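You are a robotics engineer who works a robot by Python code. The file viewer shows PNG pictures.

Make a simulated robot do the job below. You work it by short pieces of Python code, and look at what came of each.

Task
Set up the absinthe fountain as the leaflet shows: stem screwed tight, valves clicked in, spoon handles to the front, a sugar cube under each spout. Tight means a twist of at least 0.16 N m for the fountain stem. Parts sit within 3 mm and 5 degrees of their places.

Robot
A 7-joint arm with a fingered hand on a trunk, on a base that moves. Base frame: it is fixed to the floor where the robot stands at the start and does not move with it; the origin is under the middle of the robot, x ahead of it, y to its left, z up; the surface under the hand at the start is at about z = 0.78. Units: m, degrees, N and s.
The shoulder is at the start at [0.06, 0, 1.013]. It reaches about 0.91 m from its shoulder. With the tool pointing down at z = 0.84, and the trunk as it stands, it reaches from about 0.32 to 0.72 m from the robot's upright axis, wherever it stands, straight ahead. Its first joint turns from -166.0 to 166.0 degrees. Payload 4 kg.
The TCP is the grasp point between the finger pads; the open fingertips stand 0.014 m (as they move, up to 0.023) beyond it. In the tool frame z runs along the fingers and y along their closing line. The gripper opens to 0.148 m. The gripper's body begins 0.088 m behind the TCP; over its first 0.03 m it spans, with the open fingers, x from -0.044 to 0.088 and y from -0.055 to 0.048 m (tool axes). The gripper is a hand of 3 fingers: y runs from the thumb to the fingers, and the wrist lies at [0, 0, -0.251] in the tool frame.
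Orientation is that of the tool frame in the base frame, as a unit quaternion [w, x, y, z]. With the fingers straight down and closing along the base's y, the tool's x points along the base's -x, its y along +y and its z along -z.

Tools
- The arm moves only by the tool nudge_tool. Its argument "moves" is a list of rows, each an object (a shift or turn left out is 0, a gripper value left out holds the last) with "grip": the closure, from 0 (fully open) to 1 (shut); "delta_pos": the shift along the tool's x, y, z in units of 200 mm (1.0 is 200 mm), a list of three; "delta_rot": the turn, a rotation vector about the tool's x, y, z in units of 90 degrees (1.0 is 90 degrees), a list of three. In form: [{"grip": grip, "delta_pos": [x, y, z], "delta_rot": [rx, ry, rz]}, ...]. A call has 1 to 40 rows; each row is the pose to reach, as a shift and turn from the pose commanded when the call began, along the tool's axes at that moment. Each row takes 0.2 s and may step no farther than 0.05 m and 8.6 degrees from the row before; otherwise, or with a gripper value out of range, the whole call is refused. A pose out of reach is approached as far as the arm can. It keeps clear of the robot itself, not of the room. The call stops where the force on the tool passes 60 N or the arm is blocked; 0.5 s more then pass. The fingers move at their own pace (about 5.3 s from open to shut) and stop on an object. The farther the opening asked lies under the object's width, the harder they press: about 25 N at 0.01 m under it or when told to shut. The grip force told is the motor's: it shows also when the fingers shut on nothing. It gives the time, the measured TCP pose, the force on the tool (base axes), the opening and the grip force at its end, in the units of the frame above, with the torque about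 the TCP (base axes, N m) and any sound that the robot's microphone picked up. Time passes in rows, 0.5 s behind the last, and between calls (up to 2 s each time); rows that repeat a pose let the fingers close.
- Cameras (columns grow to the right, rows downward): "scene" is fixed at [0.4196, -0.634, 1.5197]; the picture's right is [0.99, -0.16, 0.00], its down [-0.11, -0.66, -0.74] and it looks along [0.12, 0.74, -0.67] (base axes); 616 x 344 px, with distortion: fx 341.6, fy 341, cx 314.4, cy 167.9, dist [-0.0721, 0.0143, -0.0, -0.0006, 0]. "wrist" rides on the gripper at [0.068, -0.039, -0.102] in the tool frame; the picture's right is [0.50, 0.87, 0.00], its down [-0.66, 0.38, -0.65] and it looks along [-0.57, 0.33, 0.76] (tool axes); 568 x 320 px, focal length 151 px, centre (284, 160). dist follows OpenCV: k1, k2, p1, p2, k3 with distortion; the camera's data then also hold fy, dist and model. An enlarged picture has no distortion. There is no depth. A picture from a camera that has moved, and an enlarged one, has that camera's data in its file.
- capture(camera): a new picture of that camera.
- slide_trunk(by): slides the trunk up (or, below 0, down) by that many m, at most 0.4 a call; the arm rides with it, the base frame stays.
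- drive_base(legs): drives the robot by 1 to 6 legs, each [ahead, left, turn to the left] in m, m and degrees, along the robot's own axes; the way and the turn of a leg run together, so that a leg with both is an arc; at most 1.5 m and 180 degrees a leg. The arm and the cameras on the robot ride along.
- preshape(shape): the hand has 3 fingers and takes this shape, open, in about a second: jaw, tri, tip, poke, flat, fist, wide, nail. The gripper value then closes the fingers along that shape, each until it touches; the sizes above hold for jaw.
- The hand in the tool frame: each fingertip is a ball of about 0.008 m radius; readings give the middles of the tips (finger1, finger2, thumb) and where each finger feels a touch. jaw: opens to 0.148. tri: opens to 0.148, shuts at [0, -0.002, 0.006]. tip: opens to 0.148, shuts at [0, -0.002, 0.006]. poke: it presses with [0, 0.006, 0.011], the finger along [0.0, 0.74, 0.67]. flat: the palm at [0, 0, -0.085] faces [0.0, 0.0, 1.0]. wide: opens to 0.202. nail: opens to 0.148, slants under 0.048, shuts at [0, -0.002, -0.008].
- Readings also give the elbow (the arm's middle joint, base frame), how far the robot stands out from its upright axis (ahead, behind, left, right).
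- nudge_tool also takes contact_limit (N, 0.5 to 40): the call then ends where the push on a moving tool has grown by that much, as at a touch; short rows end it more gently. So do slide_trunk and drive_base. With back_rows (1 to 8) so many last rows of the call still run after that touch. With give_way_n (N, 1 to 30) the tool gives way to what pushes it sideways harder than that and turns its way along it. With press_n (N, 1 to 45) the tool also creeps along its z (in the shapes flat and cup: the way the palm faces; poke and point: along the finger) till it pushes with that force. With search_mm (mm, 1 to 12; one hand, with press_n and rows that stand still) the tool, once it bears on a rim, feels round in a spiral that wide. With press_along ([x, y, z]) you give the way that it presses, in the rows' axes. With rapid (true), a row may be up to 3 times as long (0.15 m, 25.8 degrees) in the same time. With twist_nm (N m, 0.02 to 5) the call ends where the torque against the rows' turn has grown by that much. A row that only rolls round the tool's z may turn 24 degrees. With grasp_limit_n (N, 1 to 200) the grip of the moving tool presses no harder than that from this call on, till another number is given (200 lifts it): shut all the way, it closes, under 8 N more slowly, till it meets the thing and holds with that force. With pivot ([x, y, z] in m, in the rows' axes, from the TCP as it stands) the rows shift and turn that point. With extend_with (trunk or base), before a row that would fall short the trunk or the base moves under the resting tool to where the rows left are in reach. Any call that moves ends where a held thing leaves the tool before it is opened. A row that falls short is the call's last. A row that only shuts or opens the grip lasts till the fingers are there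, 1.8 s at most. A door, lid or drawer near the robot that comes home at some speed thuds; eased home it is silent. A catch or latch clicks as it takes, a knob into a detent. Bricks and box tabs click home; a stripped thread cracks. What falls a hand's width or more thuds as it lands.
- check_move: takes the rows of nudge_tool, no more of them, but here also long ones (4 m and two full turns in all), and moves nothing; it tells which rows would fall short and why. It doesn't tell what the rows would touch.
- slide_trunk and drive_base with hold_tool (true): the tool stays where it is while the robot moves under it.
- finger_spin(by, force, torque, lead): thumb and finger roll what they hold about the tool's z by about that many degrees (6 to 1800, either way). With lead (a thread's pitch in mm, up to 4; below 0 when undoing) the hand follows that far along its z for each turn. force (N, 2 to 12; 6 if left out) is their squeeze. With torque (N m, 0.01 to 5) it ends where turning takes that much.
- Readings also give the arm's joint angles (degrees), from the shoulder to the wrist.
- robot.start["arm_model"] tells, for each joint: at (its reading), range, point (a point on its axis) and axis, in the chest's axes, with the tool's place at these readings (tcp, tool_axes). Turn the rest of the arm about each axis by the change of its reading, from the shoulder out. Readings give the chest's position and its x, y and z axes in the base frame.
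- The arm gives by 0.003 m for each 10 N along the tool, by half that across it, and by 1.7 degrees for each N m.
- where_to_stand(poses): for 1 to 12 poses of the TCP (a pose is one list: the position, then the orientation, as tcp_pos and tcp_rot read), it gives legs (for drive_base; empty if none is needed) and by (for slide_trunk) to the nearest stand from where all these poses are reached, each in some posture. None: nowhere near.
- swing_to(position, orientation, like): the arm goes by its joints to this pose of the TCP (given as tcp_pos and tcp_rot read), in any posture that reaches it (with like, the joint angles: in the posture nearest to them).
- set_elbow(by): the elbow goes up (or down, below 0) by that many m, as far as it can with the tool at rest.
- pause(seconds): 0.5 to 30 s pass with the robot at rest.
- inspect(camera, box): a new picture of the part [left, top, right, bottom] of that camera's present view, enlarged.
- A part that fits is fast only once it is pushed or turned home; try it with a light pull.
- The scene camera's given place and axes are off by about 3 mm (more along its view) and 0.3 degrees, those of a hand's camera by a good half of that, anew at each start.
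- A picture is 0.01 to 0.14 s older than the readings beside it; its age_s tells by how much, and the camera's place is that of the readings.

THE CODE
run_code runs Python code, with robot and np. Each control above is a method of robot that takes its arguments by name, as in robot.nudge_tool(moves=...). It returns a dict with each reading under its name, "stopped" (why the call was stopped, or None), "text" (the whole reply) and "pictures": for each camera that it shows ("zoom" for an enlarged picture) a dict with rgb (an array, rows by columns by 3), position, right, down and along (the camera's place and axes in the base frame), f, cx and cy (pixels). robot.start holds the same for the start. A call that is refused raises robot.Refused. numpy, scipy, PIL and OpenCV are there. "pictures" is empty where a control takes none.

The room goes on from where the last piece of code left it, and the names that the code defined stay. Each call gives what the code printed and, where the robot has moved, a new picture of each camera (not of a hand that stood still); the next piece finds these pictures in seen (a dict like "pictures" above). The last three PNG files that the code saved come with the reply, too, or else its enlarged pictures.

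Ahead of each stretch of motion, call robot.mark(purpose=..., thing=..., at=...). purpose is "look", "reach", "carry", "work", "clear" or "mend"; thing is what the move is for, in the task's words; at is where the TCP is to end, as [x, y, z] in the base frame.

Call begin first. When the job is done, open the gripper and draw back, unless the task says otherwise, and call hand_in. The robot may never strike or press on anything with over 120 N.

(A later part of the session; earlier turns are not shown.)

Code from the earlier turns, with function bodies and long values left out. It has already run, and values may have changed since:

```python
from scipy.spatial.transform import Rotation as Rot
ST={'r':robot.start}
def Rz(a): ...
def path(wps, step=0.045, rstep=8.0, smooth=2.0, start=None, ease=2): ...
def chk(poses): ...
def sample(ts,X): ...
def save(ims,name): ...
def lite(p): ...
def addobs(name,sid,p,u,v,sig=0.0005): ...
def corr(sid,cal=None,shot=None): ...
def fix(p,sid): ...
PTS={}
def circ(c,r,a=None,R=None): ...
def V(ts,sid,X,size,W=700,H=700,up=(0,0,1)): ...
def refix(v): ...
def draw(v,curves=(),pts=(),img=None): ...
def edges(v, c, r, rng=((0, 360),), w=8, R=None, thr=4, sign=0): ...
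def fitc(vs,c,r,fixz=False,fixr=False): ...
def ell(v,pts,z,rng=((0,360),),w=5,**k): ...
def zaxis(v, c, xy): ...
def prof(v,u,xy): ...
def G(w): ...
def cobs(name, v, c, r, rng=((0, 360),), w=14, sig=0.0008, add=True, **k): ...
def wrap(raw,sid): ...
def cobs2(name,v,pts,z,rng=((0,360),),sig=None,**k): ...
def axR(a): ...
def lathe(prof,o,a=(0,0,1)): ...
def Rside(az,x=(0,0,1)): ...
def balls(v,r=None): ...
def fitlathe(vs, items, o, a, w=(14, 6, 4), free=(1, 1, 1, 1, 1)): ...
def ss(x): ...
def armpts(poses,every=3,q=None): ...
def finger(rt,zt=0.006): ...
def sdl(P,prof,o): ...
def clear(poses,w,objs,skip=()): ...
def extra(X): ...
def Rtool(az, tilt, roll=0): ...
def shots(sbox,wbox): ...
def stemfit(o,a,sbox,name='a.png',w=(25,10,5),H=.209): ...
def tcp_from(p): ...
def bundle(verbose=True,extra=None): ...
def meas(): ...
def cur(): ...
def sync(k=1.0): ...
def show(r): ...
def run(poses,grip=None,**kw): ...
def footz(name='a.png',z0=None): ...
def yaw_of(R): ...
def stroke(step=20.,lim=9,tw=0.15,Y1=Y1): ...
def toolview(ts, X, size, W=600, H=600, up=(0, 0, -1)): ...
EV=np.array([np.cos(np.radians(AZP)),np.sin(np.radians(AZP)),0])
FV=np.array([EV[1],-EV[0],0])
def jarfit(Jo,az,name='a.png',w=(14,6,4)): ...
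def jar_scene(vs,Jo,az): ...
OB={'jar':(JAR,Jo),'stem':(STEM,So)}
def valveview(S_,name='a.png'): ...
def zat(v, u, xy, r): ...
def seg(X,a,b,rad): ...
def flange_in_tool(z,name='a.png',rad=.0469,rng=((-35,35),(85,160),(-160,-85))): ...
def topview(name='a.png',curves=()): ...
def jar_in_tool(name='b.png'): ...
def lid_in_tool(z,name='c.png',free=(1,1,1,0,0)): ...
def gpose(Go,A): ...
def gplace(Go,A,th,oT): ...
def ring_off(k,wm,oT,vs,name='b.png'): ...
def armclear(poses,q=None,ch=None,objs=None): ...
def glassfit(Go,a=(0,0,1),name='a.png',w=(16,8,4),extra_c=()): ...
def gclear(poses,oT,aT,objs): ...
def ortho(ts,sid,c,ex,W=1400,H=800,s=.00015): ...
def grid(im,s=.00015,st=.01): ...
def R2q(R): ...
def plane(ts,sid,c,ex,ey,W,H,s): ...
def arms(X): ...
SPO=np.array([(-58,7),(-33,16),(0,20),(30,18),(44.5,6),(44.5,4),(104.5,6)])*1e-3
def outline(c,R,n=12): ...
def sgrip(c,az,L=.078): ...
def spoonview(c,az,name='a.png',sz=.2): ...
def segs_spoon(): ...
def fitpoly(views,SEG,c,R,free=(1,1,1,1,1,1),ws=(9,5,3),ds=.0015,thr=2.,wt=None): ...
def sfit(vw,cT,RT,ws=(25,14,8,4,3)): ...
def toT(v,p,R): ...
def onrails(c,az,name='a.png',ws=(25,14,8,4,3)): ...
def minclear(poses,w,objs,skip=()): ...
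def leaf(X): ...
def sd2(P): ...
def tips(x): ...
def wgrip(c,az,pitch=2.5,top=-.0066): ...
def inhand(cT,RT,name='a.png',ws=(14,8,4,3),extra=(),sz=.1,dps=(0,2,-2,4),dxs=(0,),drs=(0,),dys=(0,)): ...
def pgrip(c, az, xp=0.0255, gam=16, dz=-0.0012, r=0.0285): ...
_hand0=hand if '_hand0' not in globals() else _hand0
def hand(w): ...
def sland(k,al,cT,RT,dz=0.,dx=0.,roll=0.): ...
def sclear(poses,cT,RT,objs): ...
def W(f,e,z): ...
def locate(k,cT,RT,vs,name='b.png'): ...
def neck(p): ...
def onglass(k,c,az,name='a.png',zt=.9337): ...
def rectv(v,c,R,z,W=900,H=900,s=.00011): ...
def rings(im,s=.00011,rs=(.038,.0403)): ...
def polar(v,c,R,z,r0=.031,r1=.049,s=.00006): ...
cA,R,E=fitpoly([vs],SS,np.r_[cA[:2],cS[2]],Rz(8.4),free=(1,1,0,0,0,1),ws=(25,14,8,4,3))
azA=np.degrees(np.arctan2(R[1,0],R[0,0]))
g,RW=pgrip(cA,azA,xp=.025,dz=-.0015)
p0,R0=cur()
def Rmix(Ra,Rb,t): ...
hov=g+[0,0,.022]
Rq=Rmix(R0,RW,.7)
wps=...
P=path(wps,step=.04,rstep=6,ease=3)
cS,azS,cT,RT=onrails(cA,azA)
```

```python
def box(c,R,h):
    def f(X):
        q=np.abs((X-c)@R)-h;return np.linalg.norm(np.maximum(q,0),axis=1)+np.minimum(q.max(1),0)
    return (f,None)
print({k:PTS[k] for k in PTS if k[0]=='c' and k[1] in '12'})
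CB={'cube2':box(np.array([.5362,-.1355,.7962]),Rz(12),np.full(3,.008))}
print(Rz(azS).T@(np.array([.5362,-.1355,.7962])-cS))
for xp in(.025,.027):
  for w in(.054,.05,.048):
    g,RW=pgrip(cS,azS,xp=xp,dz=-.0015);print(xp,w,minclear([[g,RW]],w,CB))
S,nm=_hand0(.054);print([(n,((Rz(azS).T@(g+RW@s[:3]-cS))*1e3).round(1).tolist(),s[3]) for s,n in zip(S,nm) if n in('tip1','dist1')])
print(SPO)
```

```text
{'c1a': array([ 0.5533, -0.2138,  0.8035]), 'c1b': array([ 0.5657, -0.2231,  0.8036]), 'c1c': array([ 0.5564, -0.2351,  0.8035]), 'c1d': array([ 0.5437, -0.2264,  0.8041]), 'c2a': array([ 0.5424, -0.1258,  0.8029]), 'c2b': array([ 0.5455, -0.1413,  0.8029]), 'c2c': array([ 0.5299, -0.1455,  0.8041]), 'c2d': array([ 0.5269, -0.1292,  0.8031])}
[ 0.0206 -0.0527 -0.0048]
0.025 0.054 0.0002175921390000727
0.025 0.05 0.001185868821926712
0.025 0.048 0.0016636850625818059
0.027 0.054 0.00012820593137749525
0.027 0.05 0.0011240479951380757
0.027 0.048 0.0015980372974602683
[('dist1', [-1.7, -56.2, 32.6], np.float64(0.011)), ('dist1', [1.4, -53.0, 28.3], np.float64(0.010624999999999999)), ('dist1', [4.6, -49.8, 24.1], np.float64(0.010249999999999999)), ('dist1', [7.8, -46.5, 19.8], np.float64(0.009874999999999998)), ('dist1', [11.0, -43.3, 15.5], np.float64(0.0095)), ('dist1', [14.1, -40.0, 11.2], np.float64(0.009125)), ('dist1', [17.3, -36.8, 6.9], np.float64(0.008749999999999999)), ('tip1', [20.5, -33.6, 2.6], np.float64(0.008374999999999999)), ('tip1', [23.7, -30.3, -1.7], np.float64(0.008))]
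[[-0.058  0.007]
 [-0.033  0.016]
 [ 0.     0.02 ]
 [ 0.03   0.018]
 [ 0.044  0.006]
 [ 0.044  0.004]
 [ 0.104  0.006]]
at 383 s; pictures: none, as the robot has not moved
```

```python
ST['cmd']=(cS-meas()[1]@cT,cur()[1])
g,RW=pgrip(cS,azS,xp=.025,dz=-.0015);g=g+.0003*Rz(azS)[:,1]
robot.mark(purpose='reach',thing='spoon',at=g.tolist())
P=path([(g,RW)],step=.005,ease=1)
run(P,grip=G(.0505),contact_limit=1.5)
cT,RT,vs,vw,sm,wm=inhand(RW.T@(cS-g),RW.T@Rz(azS),dps=(0,))
```

```text
stopped: None; time_s: 384.4; tcp_pos: [0.5454, -0.0801, 0.8108]; tcp_rot: [0.023, 0.934, 0.331, 0.135]; force: [-0.8, 0.0, -0.3]; torque: [0.02, 0.04, -0.01]; grip_width: 0.0498; grip_force: 0.0; fingertips: [[0.029, 0.0177, 0.0058], [-0.0293, 0.0149, 0.0059], [0.0003, -0.0331, 0.0058]]; joint angles: [43.4, 58.7, 13.4, 87.8, 0.3, 23.3, 13.6]; joints allow a turn about the tool's z of: [200.0, -230.0]
   meas-cmd mm [1.6 0.4 0.9]
  fit med px 0.33 [402] of 484
slot in tool [-0.0344 -0.0198 -0.0008] | world [ 0.5062 -0.0866  0.8001] az 8.84 pitch(handle up) -0.22 roll -0.13
   fingertips in spoon frame [[72.8, -0.5, 13.2], [23.1, -27.3, -1.3], [24.4, 29.0, -0.4]]
at 384 s; pictures: scene, wrist, a.png
```

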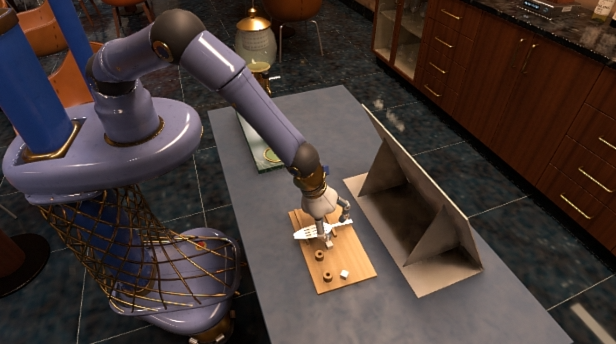

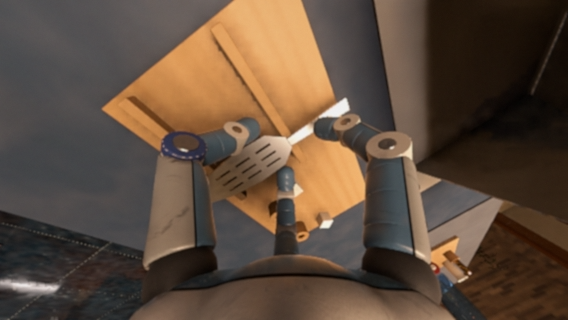

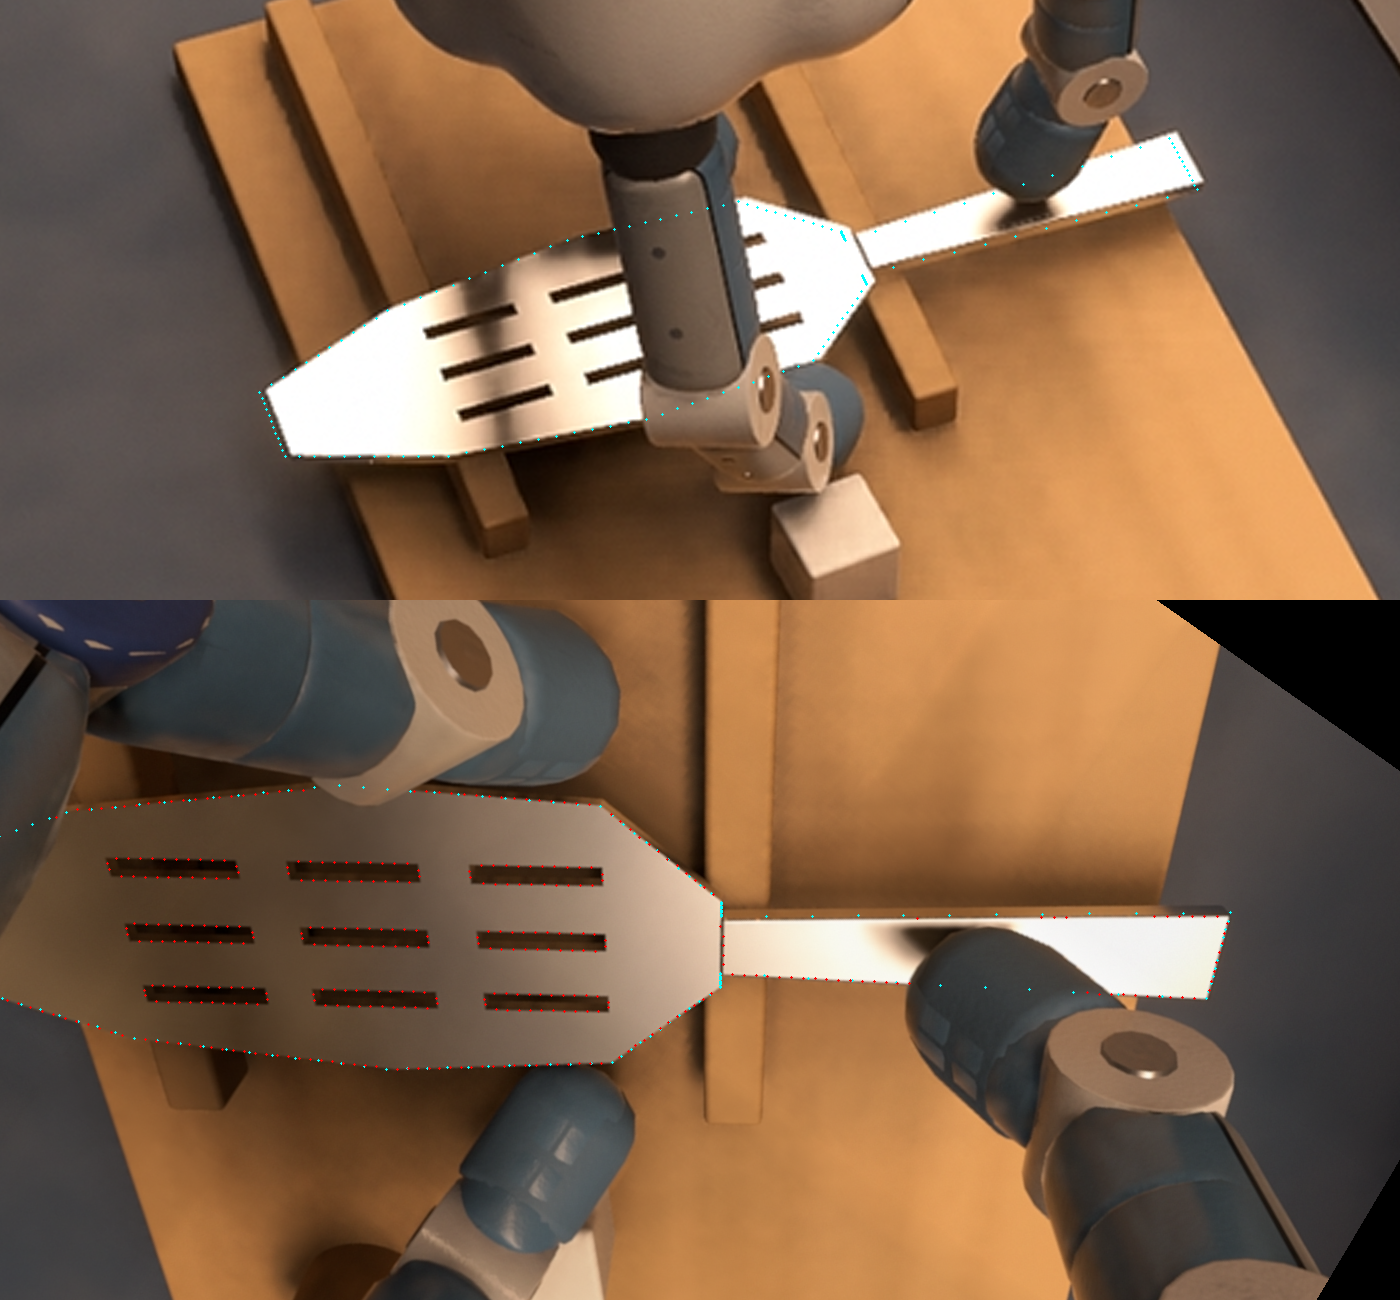

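```python
p0,R0=cur();p1=p0-[0,0,.0008]-.0004*Rz(azS)[:,0]
robot.mark(purpose='reach',thing='spoon',at=p1.tolist())
run([[p1,R0],[p1,R0,G(.033)],[p1,R0],[p1,R0]],grasp_limit_n=5)
cT,RT,vs,vw,sm,wm=inhand(cT,RT,dps=(0,))
```

```text
stopped: None; time_s: 385.9; tcp_pos: [0.5448, -0.0798, 0.8092]; tcp_rot: [0.023, 0.934, 0.33, 0.135]; force: [-0.1, -0.3, -0.5]; mean force: [0.13, -0.21, 0.03]; torque: [0.0, -0.01, -0.01]; grip_width: 0.0375; grip_force: 5.7; fingertips: [[0.018, 0.0112, 0.0032], [-0.0225, 0.0165, 0.0058], [0.0003, -0.0262, 0.0073]]; touch: [None, [-0.02, 0.0108, 0.0058], [-0.003, -0.0211, 0.0063]]; joint angles: [43.4, 58.9, 13.4, 87.6, 0.3, 23.2, 13.5]; joints allow a turn about the tool's z of: [200.0, -230.0]
   meas-cmd mm [ 1.   0.7 -0.1]
  fit med px 0.99 [214] of 484
slot in tool [-0.0324 -0.0183 -0.0023] | world [ 0.5081 -0.0863  0.8014] az 10.0 pitch(handle up) 0.17 roll 4.8
   fingertips in spoon frame [[57.9, -0.6, 9.7], [26.9, -25.7, 0.5], [26.6, 22.4, -5.2]]
   touch in spoon frame [None, [26.4, -19.6, -0.2], [26.0, 16.4, -3.9]]
at 386 s; pictures: scene, wrist, a.png
```

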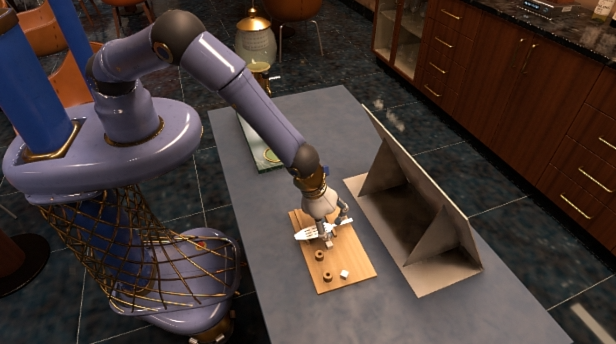

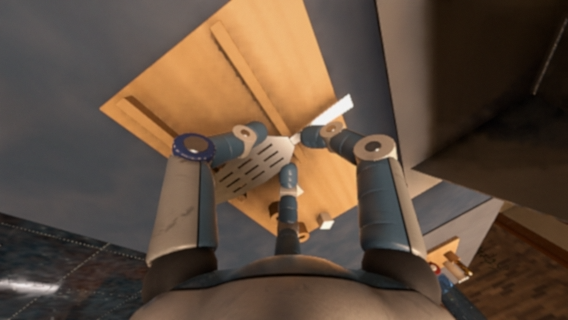

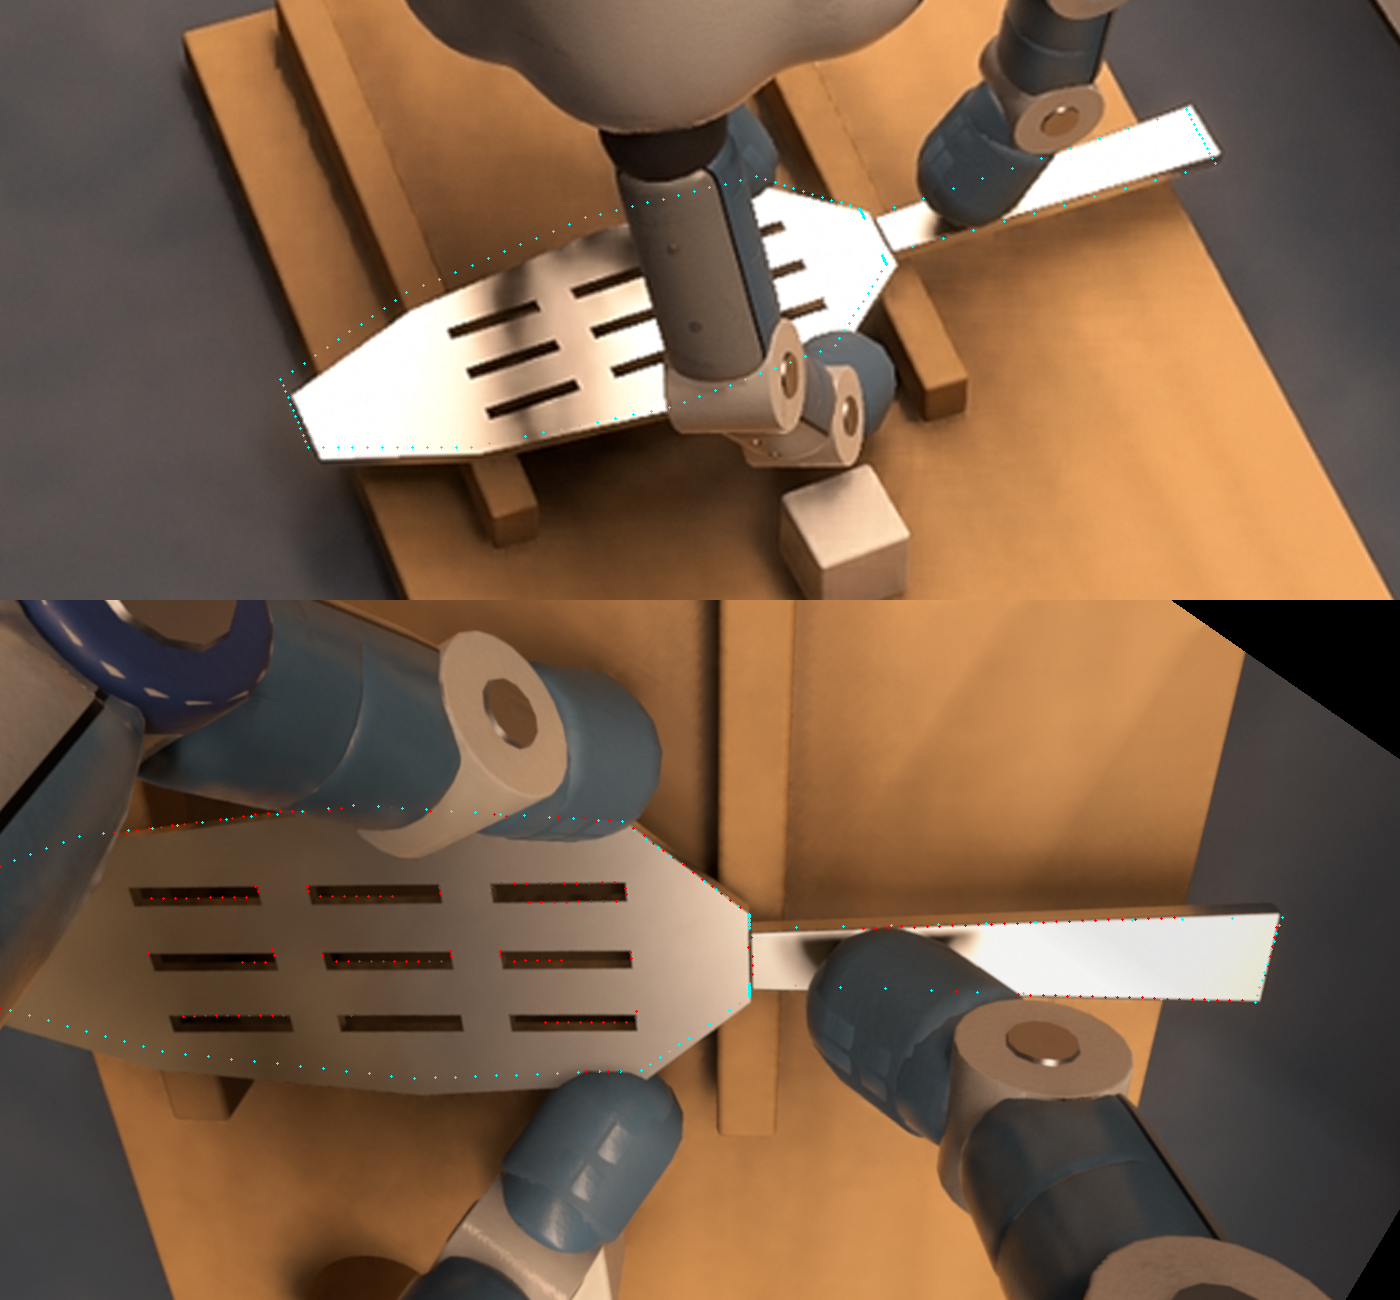

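```python
Rm=meas()[1]
cT,RT,vs,vw,sm,wm=inhand(Rm.T@(cS+[.001,-.001,-.0005]-cur()[0]),Rm.T@Rz(azS+2.5),dps=(0,1),dys=(-1,0,1))
```

```text
fit med px 0.28 [394] of 484
slot in tool [-0.0328 -0.0173 -0.0024] | world [ 0.5083 -0.0873  0.8015] az 10.95 pitch(handle up) 0.2 roll -0.83
   fingertips in spoon frame [[57.8, -1.5, 9.5], [26.5, -25.0, -2.1], [27.0, 23.4, -3.1]]
   touch in spoon frame [None, [26.0, -18.8, -2.2], [26.2, 17.3, -2.3]]
at 386 s; pictures: a.png
```

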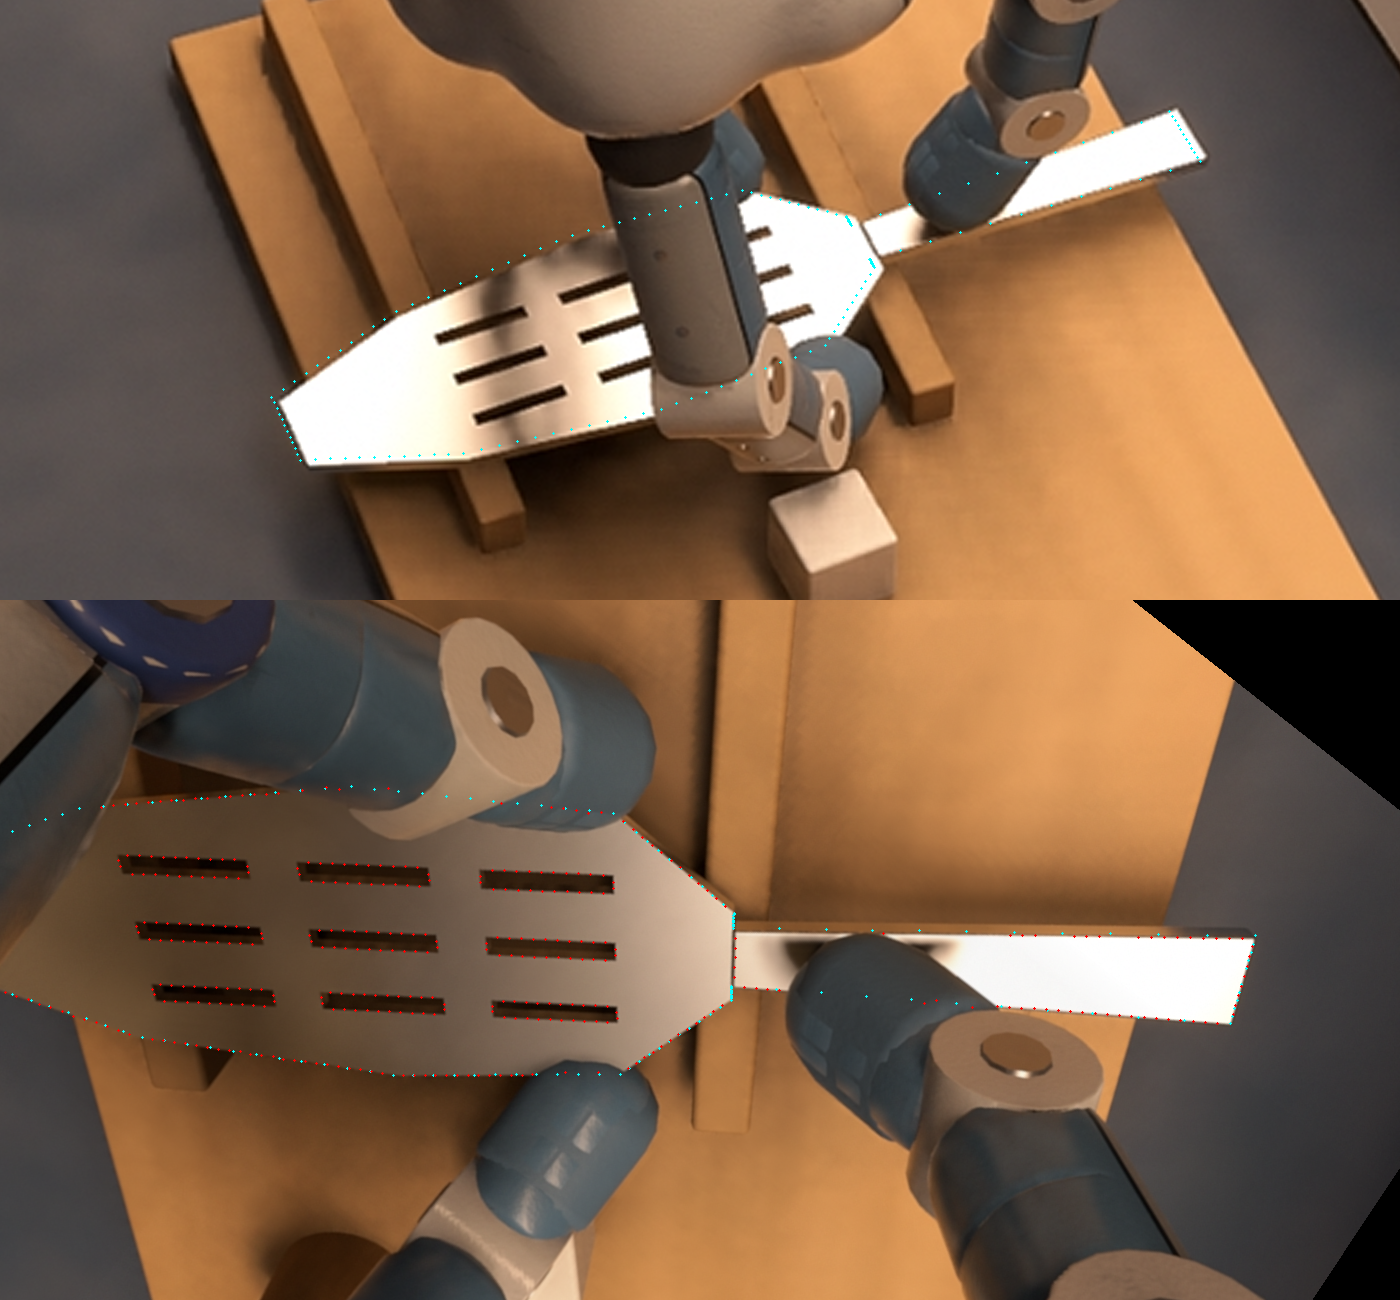

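```python
p0,R0=cur();p1=p0+[0,0.002,.022]
robot.mark(purpose='carry',thing='spoon',at=p1.tolist())
run(path([(p1,R0)],step=.006,ease=2))
cT,RT,vs,vw,sm,wm=inhand(cT,RT,dps=(0,2,4,6))
```

```text
stopped: None; time_s: 387.6; tcp_pos: [0.5462, -0.0775, 0.8318]; tcp_rot: [0.023, 0.934, 0.331, 0.135]; force: [0.3, 0.8, -1.0]; torque: [0.01, 0.02, 0.01]; grip_width: 0.0376; grip_force: 5.0; fingertips: [[0.018, 0.0112, 0.0032], [-0.0242, 0.0151, 0.0058], [0.0001, -0.027, 0.0061]]; touch: [None, [-0.0216, 0.0109, 0.0063], [-0.0027, -0.022, 0.0055]]; joint angles: [43.5, 55.7, 13.6, 89.1, 0.7, 24.8, 13.9]; joints allow a turn about the tool's z of: [200.0, -230.0]
   meas-cmd mm [2.2 0.8 0.5]
  fit med px 0.41 [384] of 484
slot in tool [-0.0334 -0.0193 -0.0012] | world [ 0.5076 -0.084   0.8221] az 8.31 pitch(handle up) 2.11 roll 0.91
   fingertips in spoon frame [[59.3, 0.2, 9.1], [26.6, -24.8, -1.3], [26.0, 23.8, -2.1]]
   touch in spoon frame [None, [26.8, -19.9, -1.8], [26.0, 18.0, -1.5]]
at 388 s; pictures: scene, wrist, a.png
```

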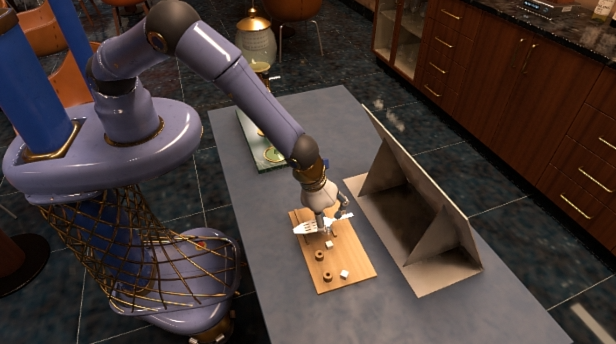

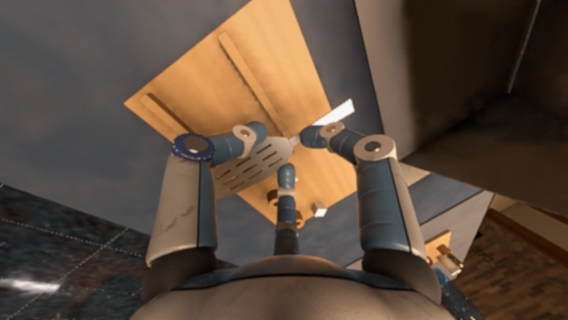

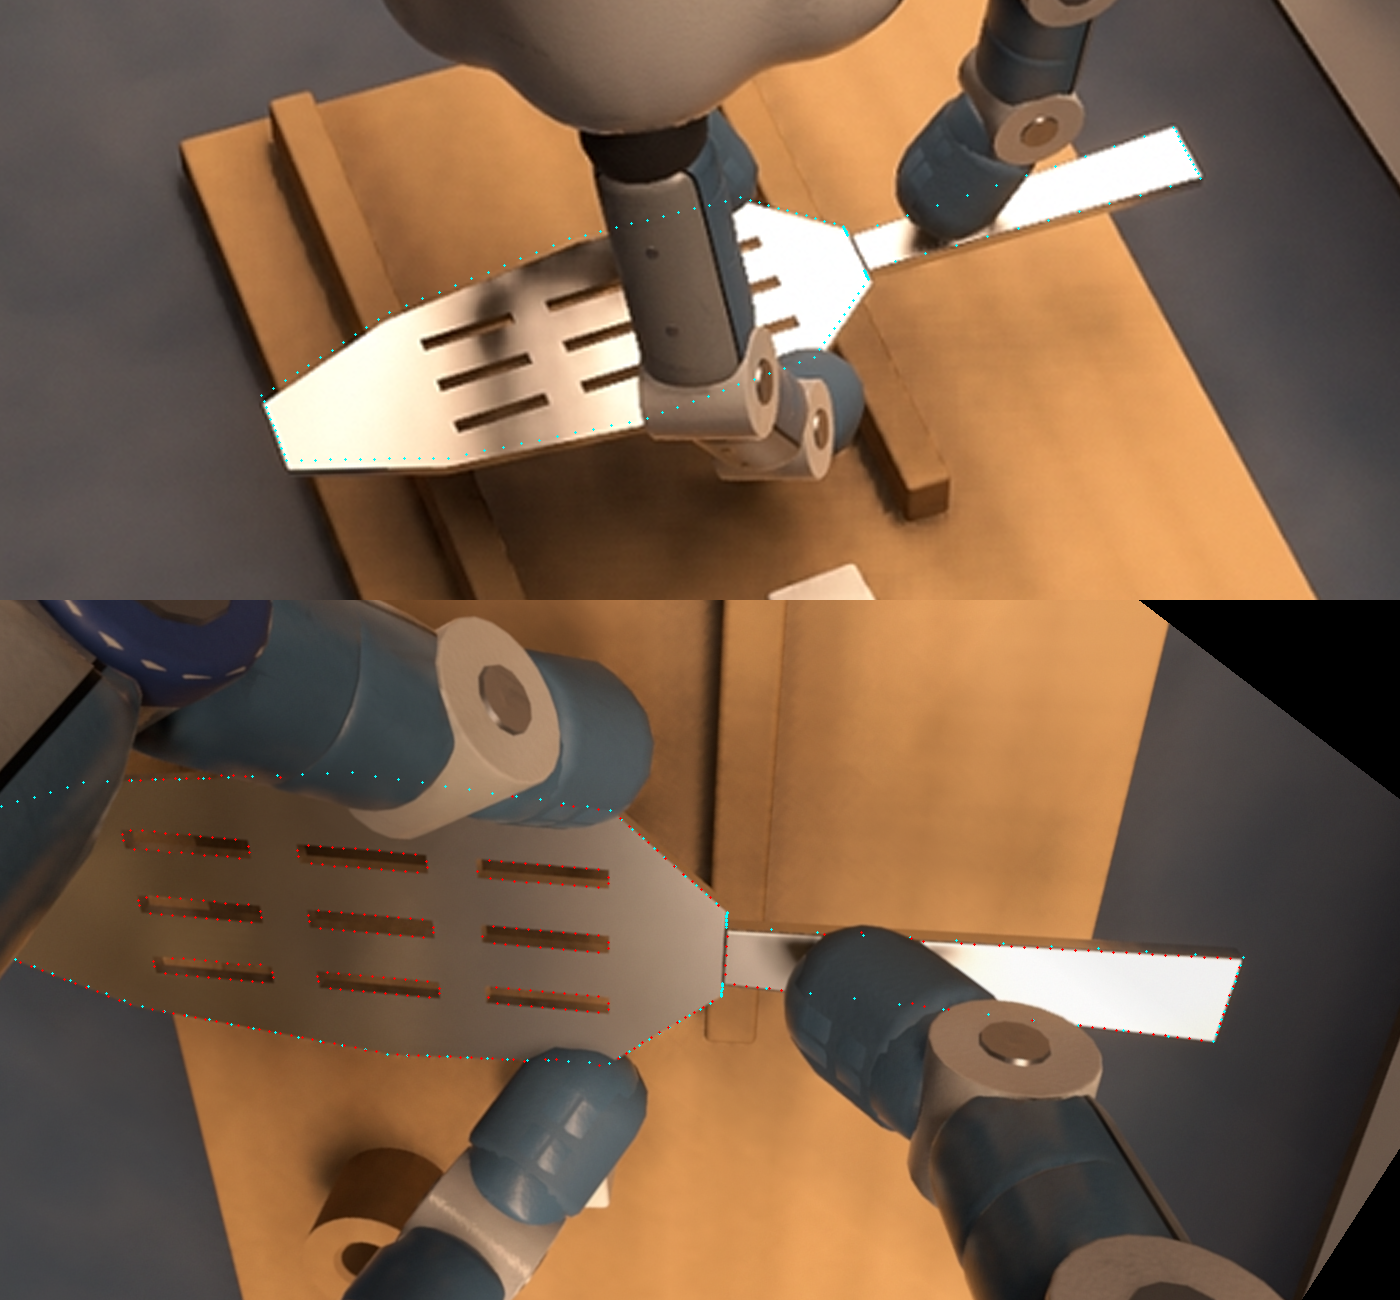

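```python
for al in(20,22,24,25,26):
    pl,Rl=sland(0,al,cT,RT,dz=-.0017,dx=-.0043);pl=pl+.0008*FV-.0006*EV;print(al,pl);clear([[pl,Rl],[pl+[0,0,.007],Rl]],.046,{k:OB[k] for k in('valveN','arms','g1')})
pl,Rl=sland(0,24.5,cT,RT,dz=-.0017,dx=-.0043);pl=pl+.0008*FV-.0006*EV
hv=pl+.018*FV+[0,0,.016]
p0,R0=cur()
wps=[(p0+[0,.01,.05],R0),(W(.1,-.3,.965),Rmix(R0,Rl,.5)),(hv-.07*EV+.012*FV+[0,0,.012],Rl),(hv,Rl)]
P=path(wps,step=.03,rstep=4,ease=3);chk(P);clear(P,.038,OB);sclear(P,cT,RT,OB);armclear(P)
```

```text
20 [0.4699 0.2519 0.9425]
  clearance valveN (0.0014, 1, 'palm')
  clearance arms (-0.0017, 0, 'edge')
  clearance g1 (-0.0016, 0, 'tip2')
22 [0.4704 0.252  0.9426]
  clearance valveN (0.0049, 0, 'palm')
  clearance arms (0.0014, 0, 'edge')
  clearance g1 (-0.001, 0, 'tip2')
24 [0.4708 0.2521 0.9426]
  clearance valveN (0.0079, 1, 'palm')
  clearance arms (0.0051, 0, 'edge')
  clearance g1 (-0.0003, 0, 'tip2')
25 [0.471  0.2522 0.9427]
  clearance valveN (0.0094, 1, 'palm')
  clearance arms (0.0069, 0, 'edge')
  clearance g1 (-0.0, 0, 'tip2')
26 [0.4712 0.2522 0.9427]
  clearance valveN (0.011, 1, 'palm')
  clearance arms (0.0088, 0, 'edge')
  clearance g1 (0.0003, 0, 'tip2')
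17 every row is in reach
fingertips at the last pose, as now bent (base frame): [[0.508, 0.261, 0.951], [0.48, 0.229, 0.955], [0.469, 0.276, 0.955]]
  clearance jar (0.0482, 16, 'palm')
  clearance stem (0.0559, 16, 'dist2')
  clearance valveN (0.0237, 16, 'palm')
  clearance g1 (0.0166, 16, 'tip2')
  clearance arms (0.0248, 16, 'edge')
  clearance leaf (0.0588, 9, 'dist0')
  spoon g1 0.0208 16
  spoon arms 0.0316 14
  arm clearance (0.066, 16, 'lid') end q [-2. 37.  7. 97. -6. 58. 60.] 0.0
at 388 s; pictures: scene, wrist
```

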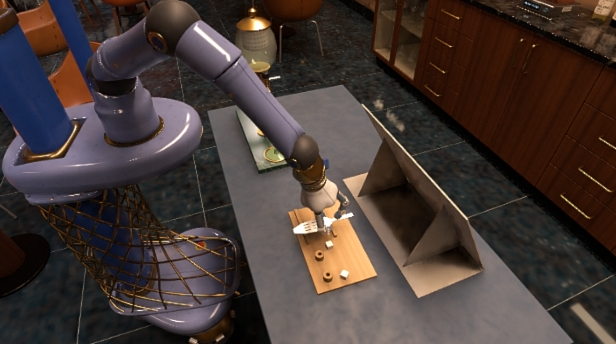

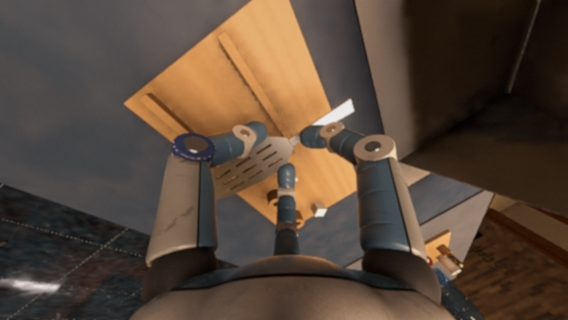

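```python
robot.mark(purpose='carry',thing='spoon',at=pl.tolist())
run(P)
cT,RT,vs,vw,sm,wm=inhand(cT,RT,dps=(0,2,-2),dys=(0,1.5,-1.5))
k_=0
pw=locate(0,cT,RT,vs);print(neck(pw),neck(cur()[0]))
```

```text
stopped: None; time_s: 391.3; tcp_pos: [0.4879, 0.2569, 0.9594]; tcp_rot: [-0.01, 0.928, 0.36, -0.095]; force: [0.3, -0.5, -0.9]; torque: [0.01, 0.0, -0.02]; grip_width: 0.0376; grip_force: 5.4; fingertips: [[0.018, 0.0112, 0.0032], [-0.0242, 0.0151, 0.0058], [0.0001, -0.027, 0.0061]]; touch: [None, [-0.0208, 0.0094, 0.0061], [-0.0028, -0.0214, 0.0062]]; joint angles: [-3.7, 36.2, 6.0, 96.9, -5.5, 57.9, 60.0]; joints allow a turn about the tool's z of: [160.0, -270.0]
   meas-cmd mm [-0.6  1.1  0.8]
  fit med px 0.29 [381] of 484
slot in tool [-0.0334 -0.0188 -0.0012] | world [0.4519 0.2477 0.9673] az 12.16 pitch(handle up) -24.67 roll -0.61
   fingertips in spoon frame [[59.0, -0.3, 9.1], [26.0, -24.8, -1.6], [26.1, 23.8, -1.9]]
   touch in spoon frame [None, [26.2, -18.1, -1.9], [26.4, 17.5, -1.9]]
fit [-0.0219 -0.0156  0.1619] [-0.1691 -0.087  -0.9817] med px 0.26 [65]
tcp by ring - cur [-0.1 -0.7 -0.2]  by picture pose [-1.3 -0.2  1.1]  meas [-0.5  0.9  0.6]
  fit med px 0.66 [251] of 480
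   by scene [ 0.7 -0.2 -0.3]
[14.8 -0.9 16. ] [15.  -0.3 16.2]
at 391 s; pictures: scene, wrist, a.png, b.png
```

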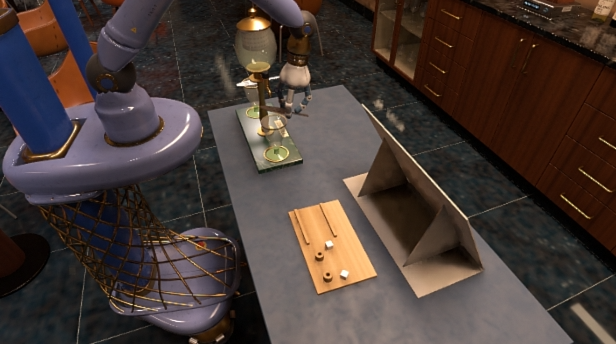

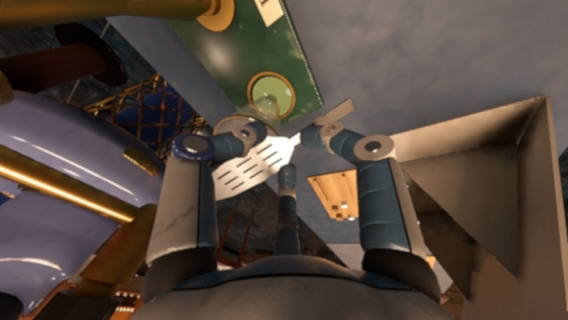

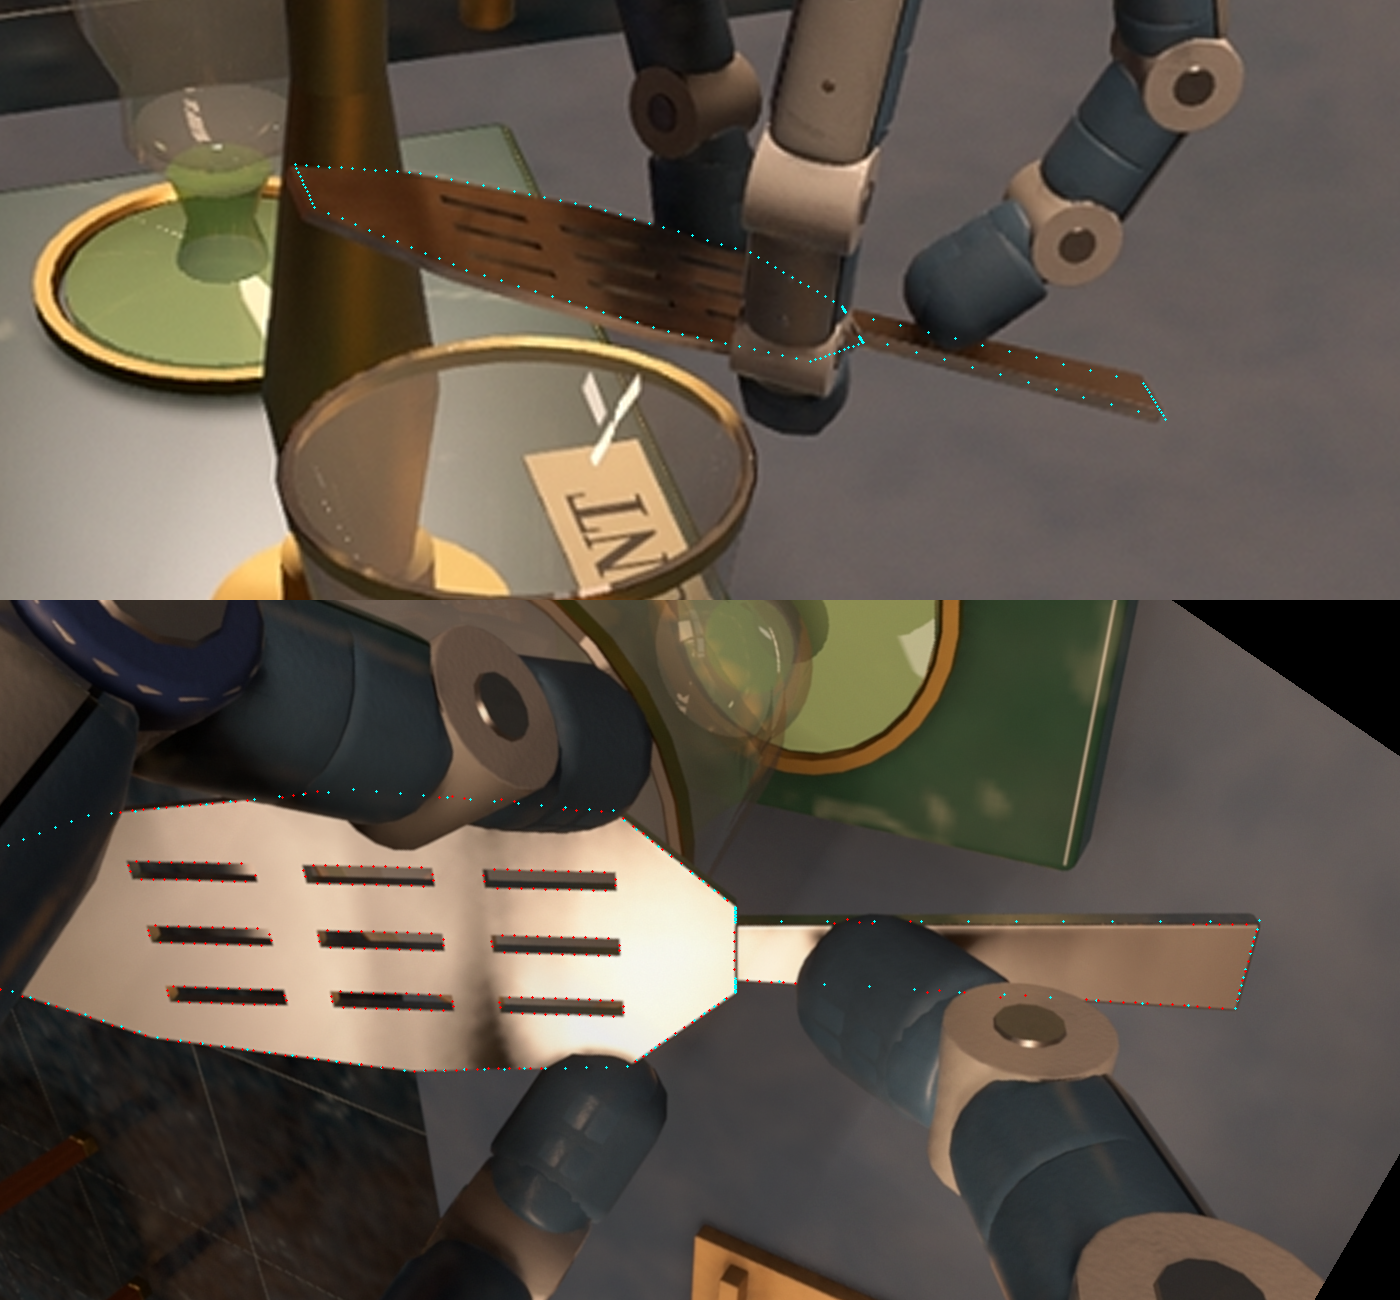

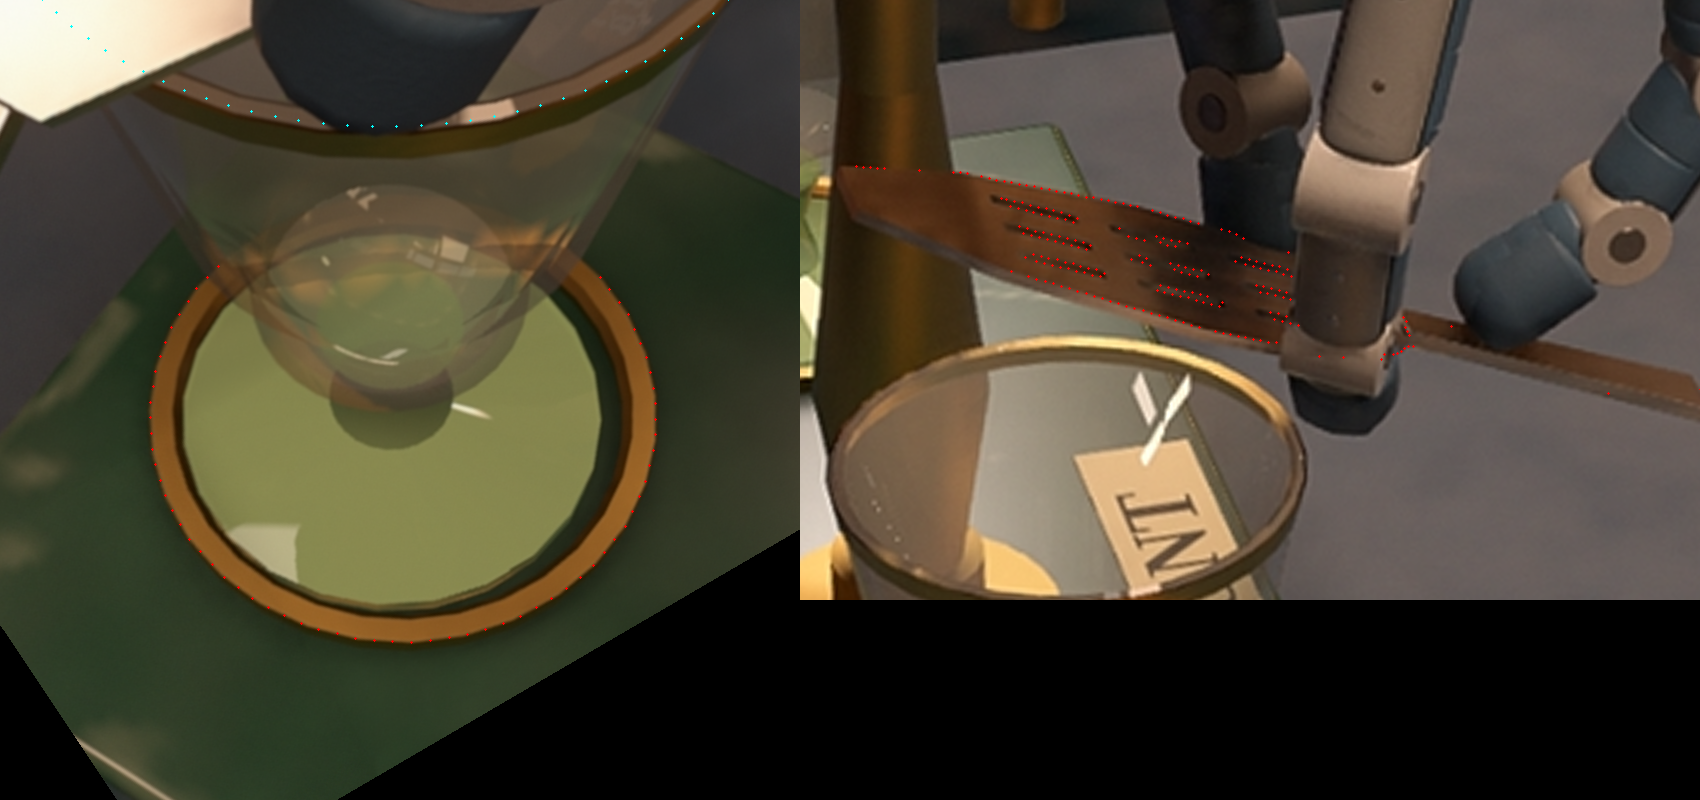

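```python
ST['cmd']=(cur()[0]+np.array([.0003,-.0005,-.0002]),cur()[1])
pl,Rl=sland(0,24.5,cT,RT,dz=-.0012,dx=-.0043);pl=pl+.0008*FV-.0003*EV
P=path([(pl+[0,0,.005],Rl),(pl,Rl)],step=.004,rstep=2,ease=2)
run(P+[P[-1]]*2,contact_limit=1.2)
cT,RT,vs,vw,sm,wm=inhand(cT,RT,dps=(0,1.5,-1.5))
pw=locate(0,cT,RT,vs);print(neck(pw),neck(cur()[0]))
```

```text
stopped: None; time_s: 393.7; tcp_pos: [0.4703, 0.254, 0.943]; tcp_rot: [-0.015, 0.931, 0.353, -0.091]; force: [1.0, -0.2, 0.3]; mean force: [0.11, -0.31, -0.34]; torque: [-0.01, -0.01, -0.02]; grip_width: 0.0376; grip_force: 4.9; fingertips: [[0.018, 0.0112, 0.0032], [-0.0242, 0.0151, 0.0058], [0.0001, -0.027, 0.0061]]; touch: [None, [-0.0217, 0.0094, 0.0061], [-0.0034, -0.0219, 0.0062]]; joint angles: [-3.2, 35.3, 5.8, 102.1, -4.9, 53.3, 60.2]; joints allow a turn about the tool's z of: [160.0, -280.0]
   meas-cmd mm [-0.3  1.8 -0.2]
  fit med px 0.3 [371] of 484
slot in tool [-0.0334 -0.0189 -0.0011] | world [0.4339 0.2448 0.9513] az 11.44 pitch(handle up) -24.25 roll -0.12
   fingertips in spoon frame [[59.1, -0.3, 9.2], [26.1, -24.8, -1.6], [26.1, 23.8, -1.8]]
   touch in spoon frame [None, [25.5, -18.6, -2.0], [25.7, 17.7, -2.0]]
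fit [-0.0105 -0.0059  0.1426] [-0.1589 -0.0922 -0.983 ] med px 0.25 [64]
tcp by ring - cur [-1.  -0.7 -0.5]  by picture pose [-1.9  0.2  0.6]  meas [-0.3  1.3 -0.2]
  fit med px 0.5 [228] of 480
   by scene [-0.2 -0.2 -0.3]
[-4.2 -0.4 -0. ] [-3.1  0.1  0.5]
at 394 s; pictures: scene, wrist, a.png, b.png
```

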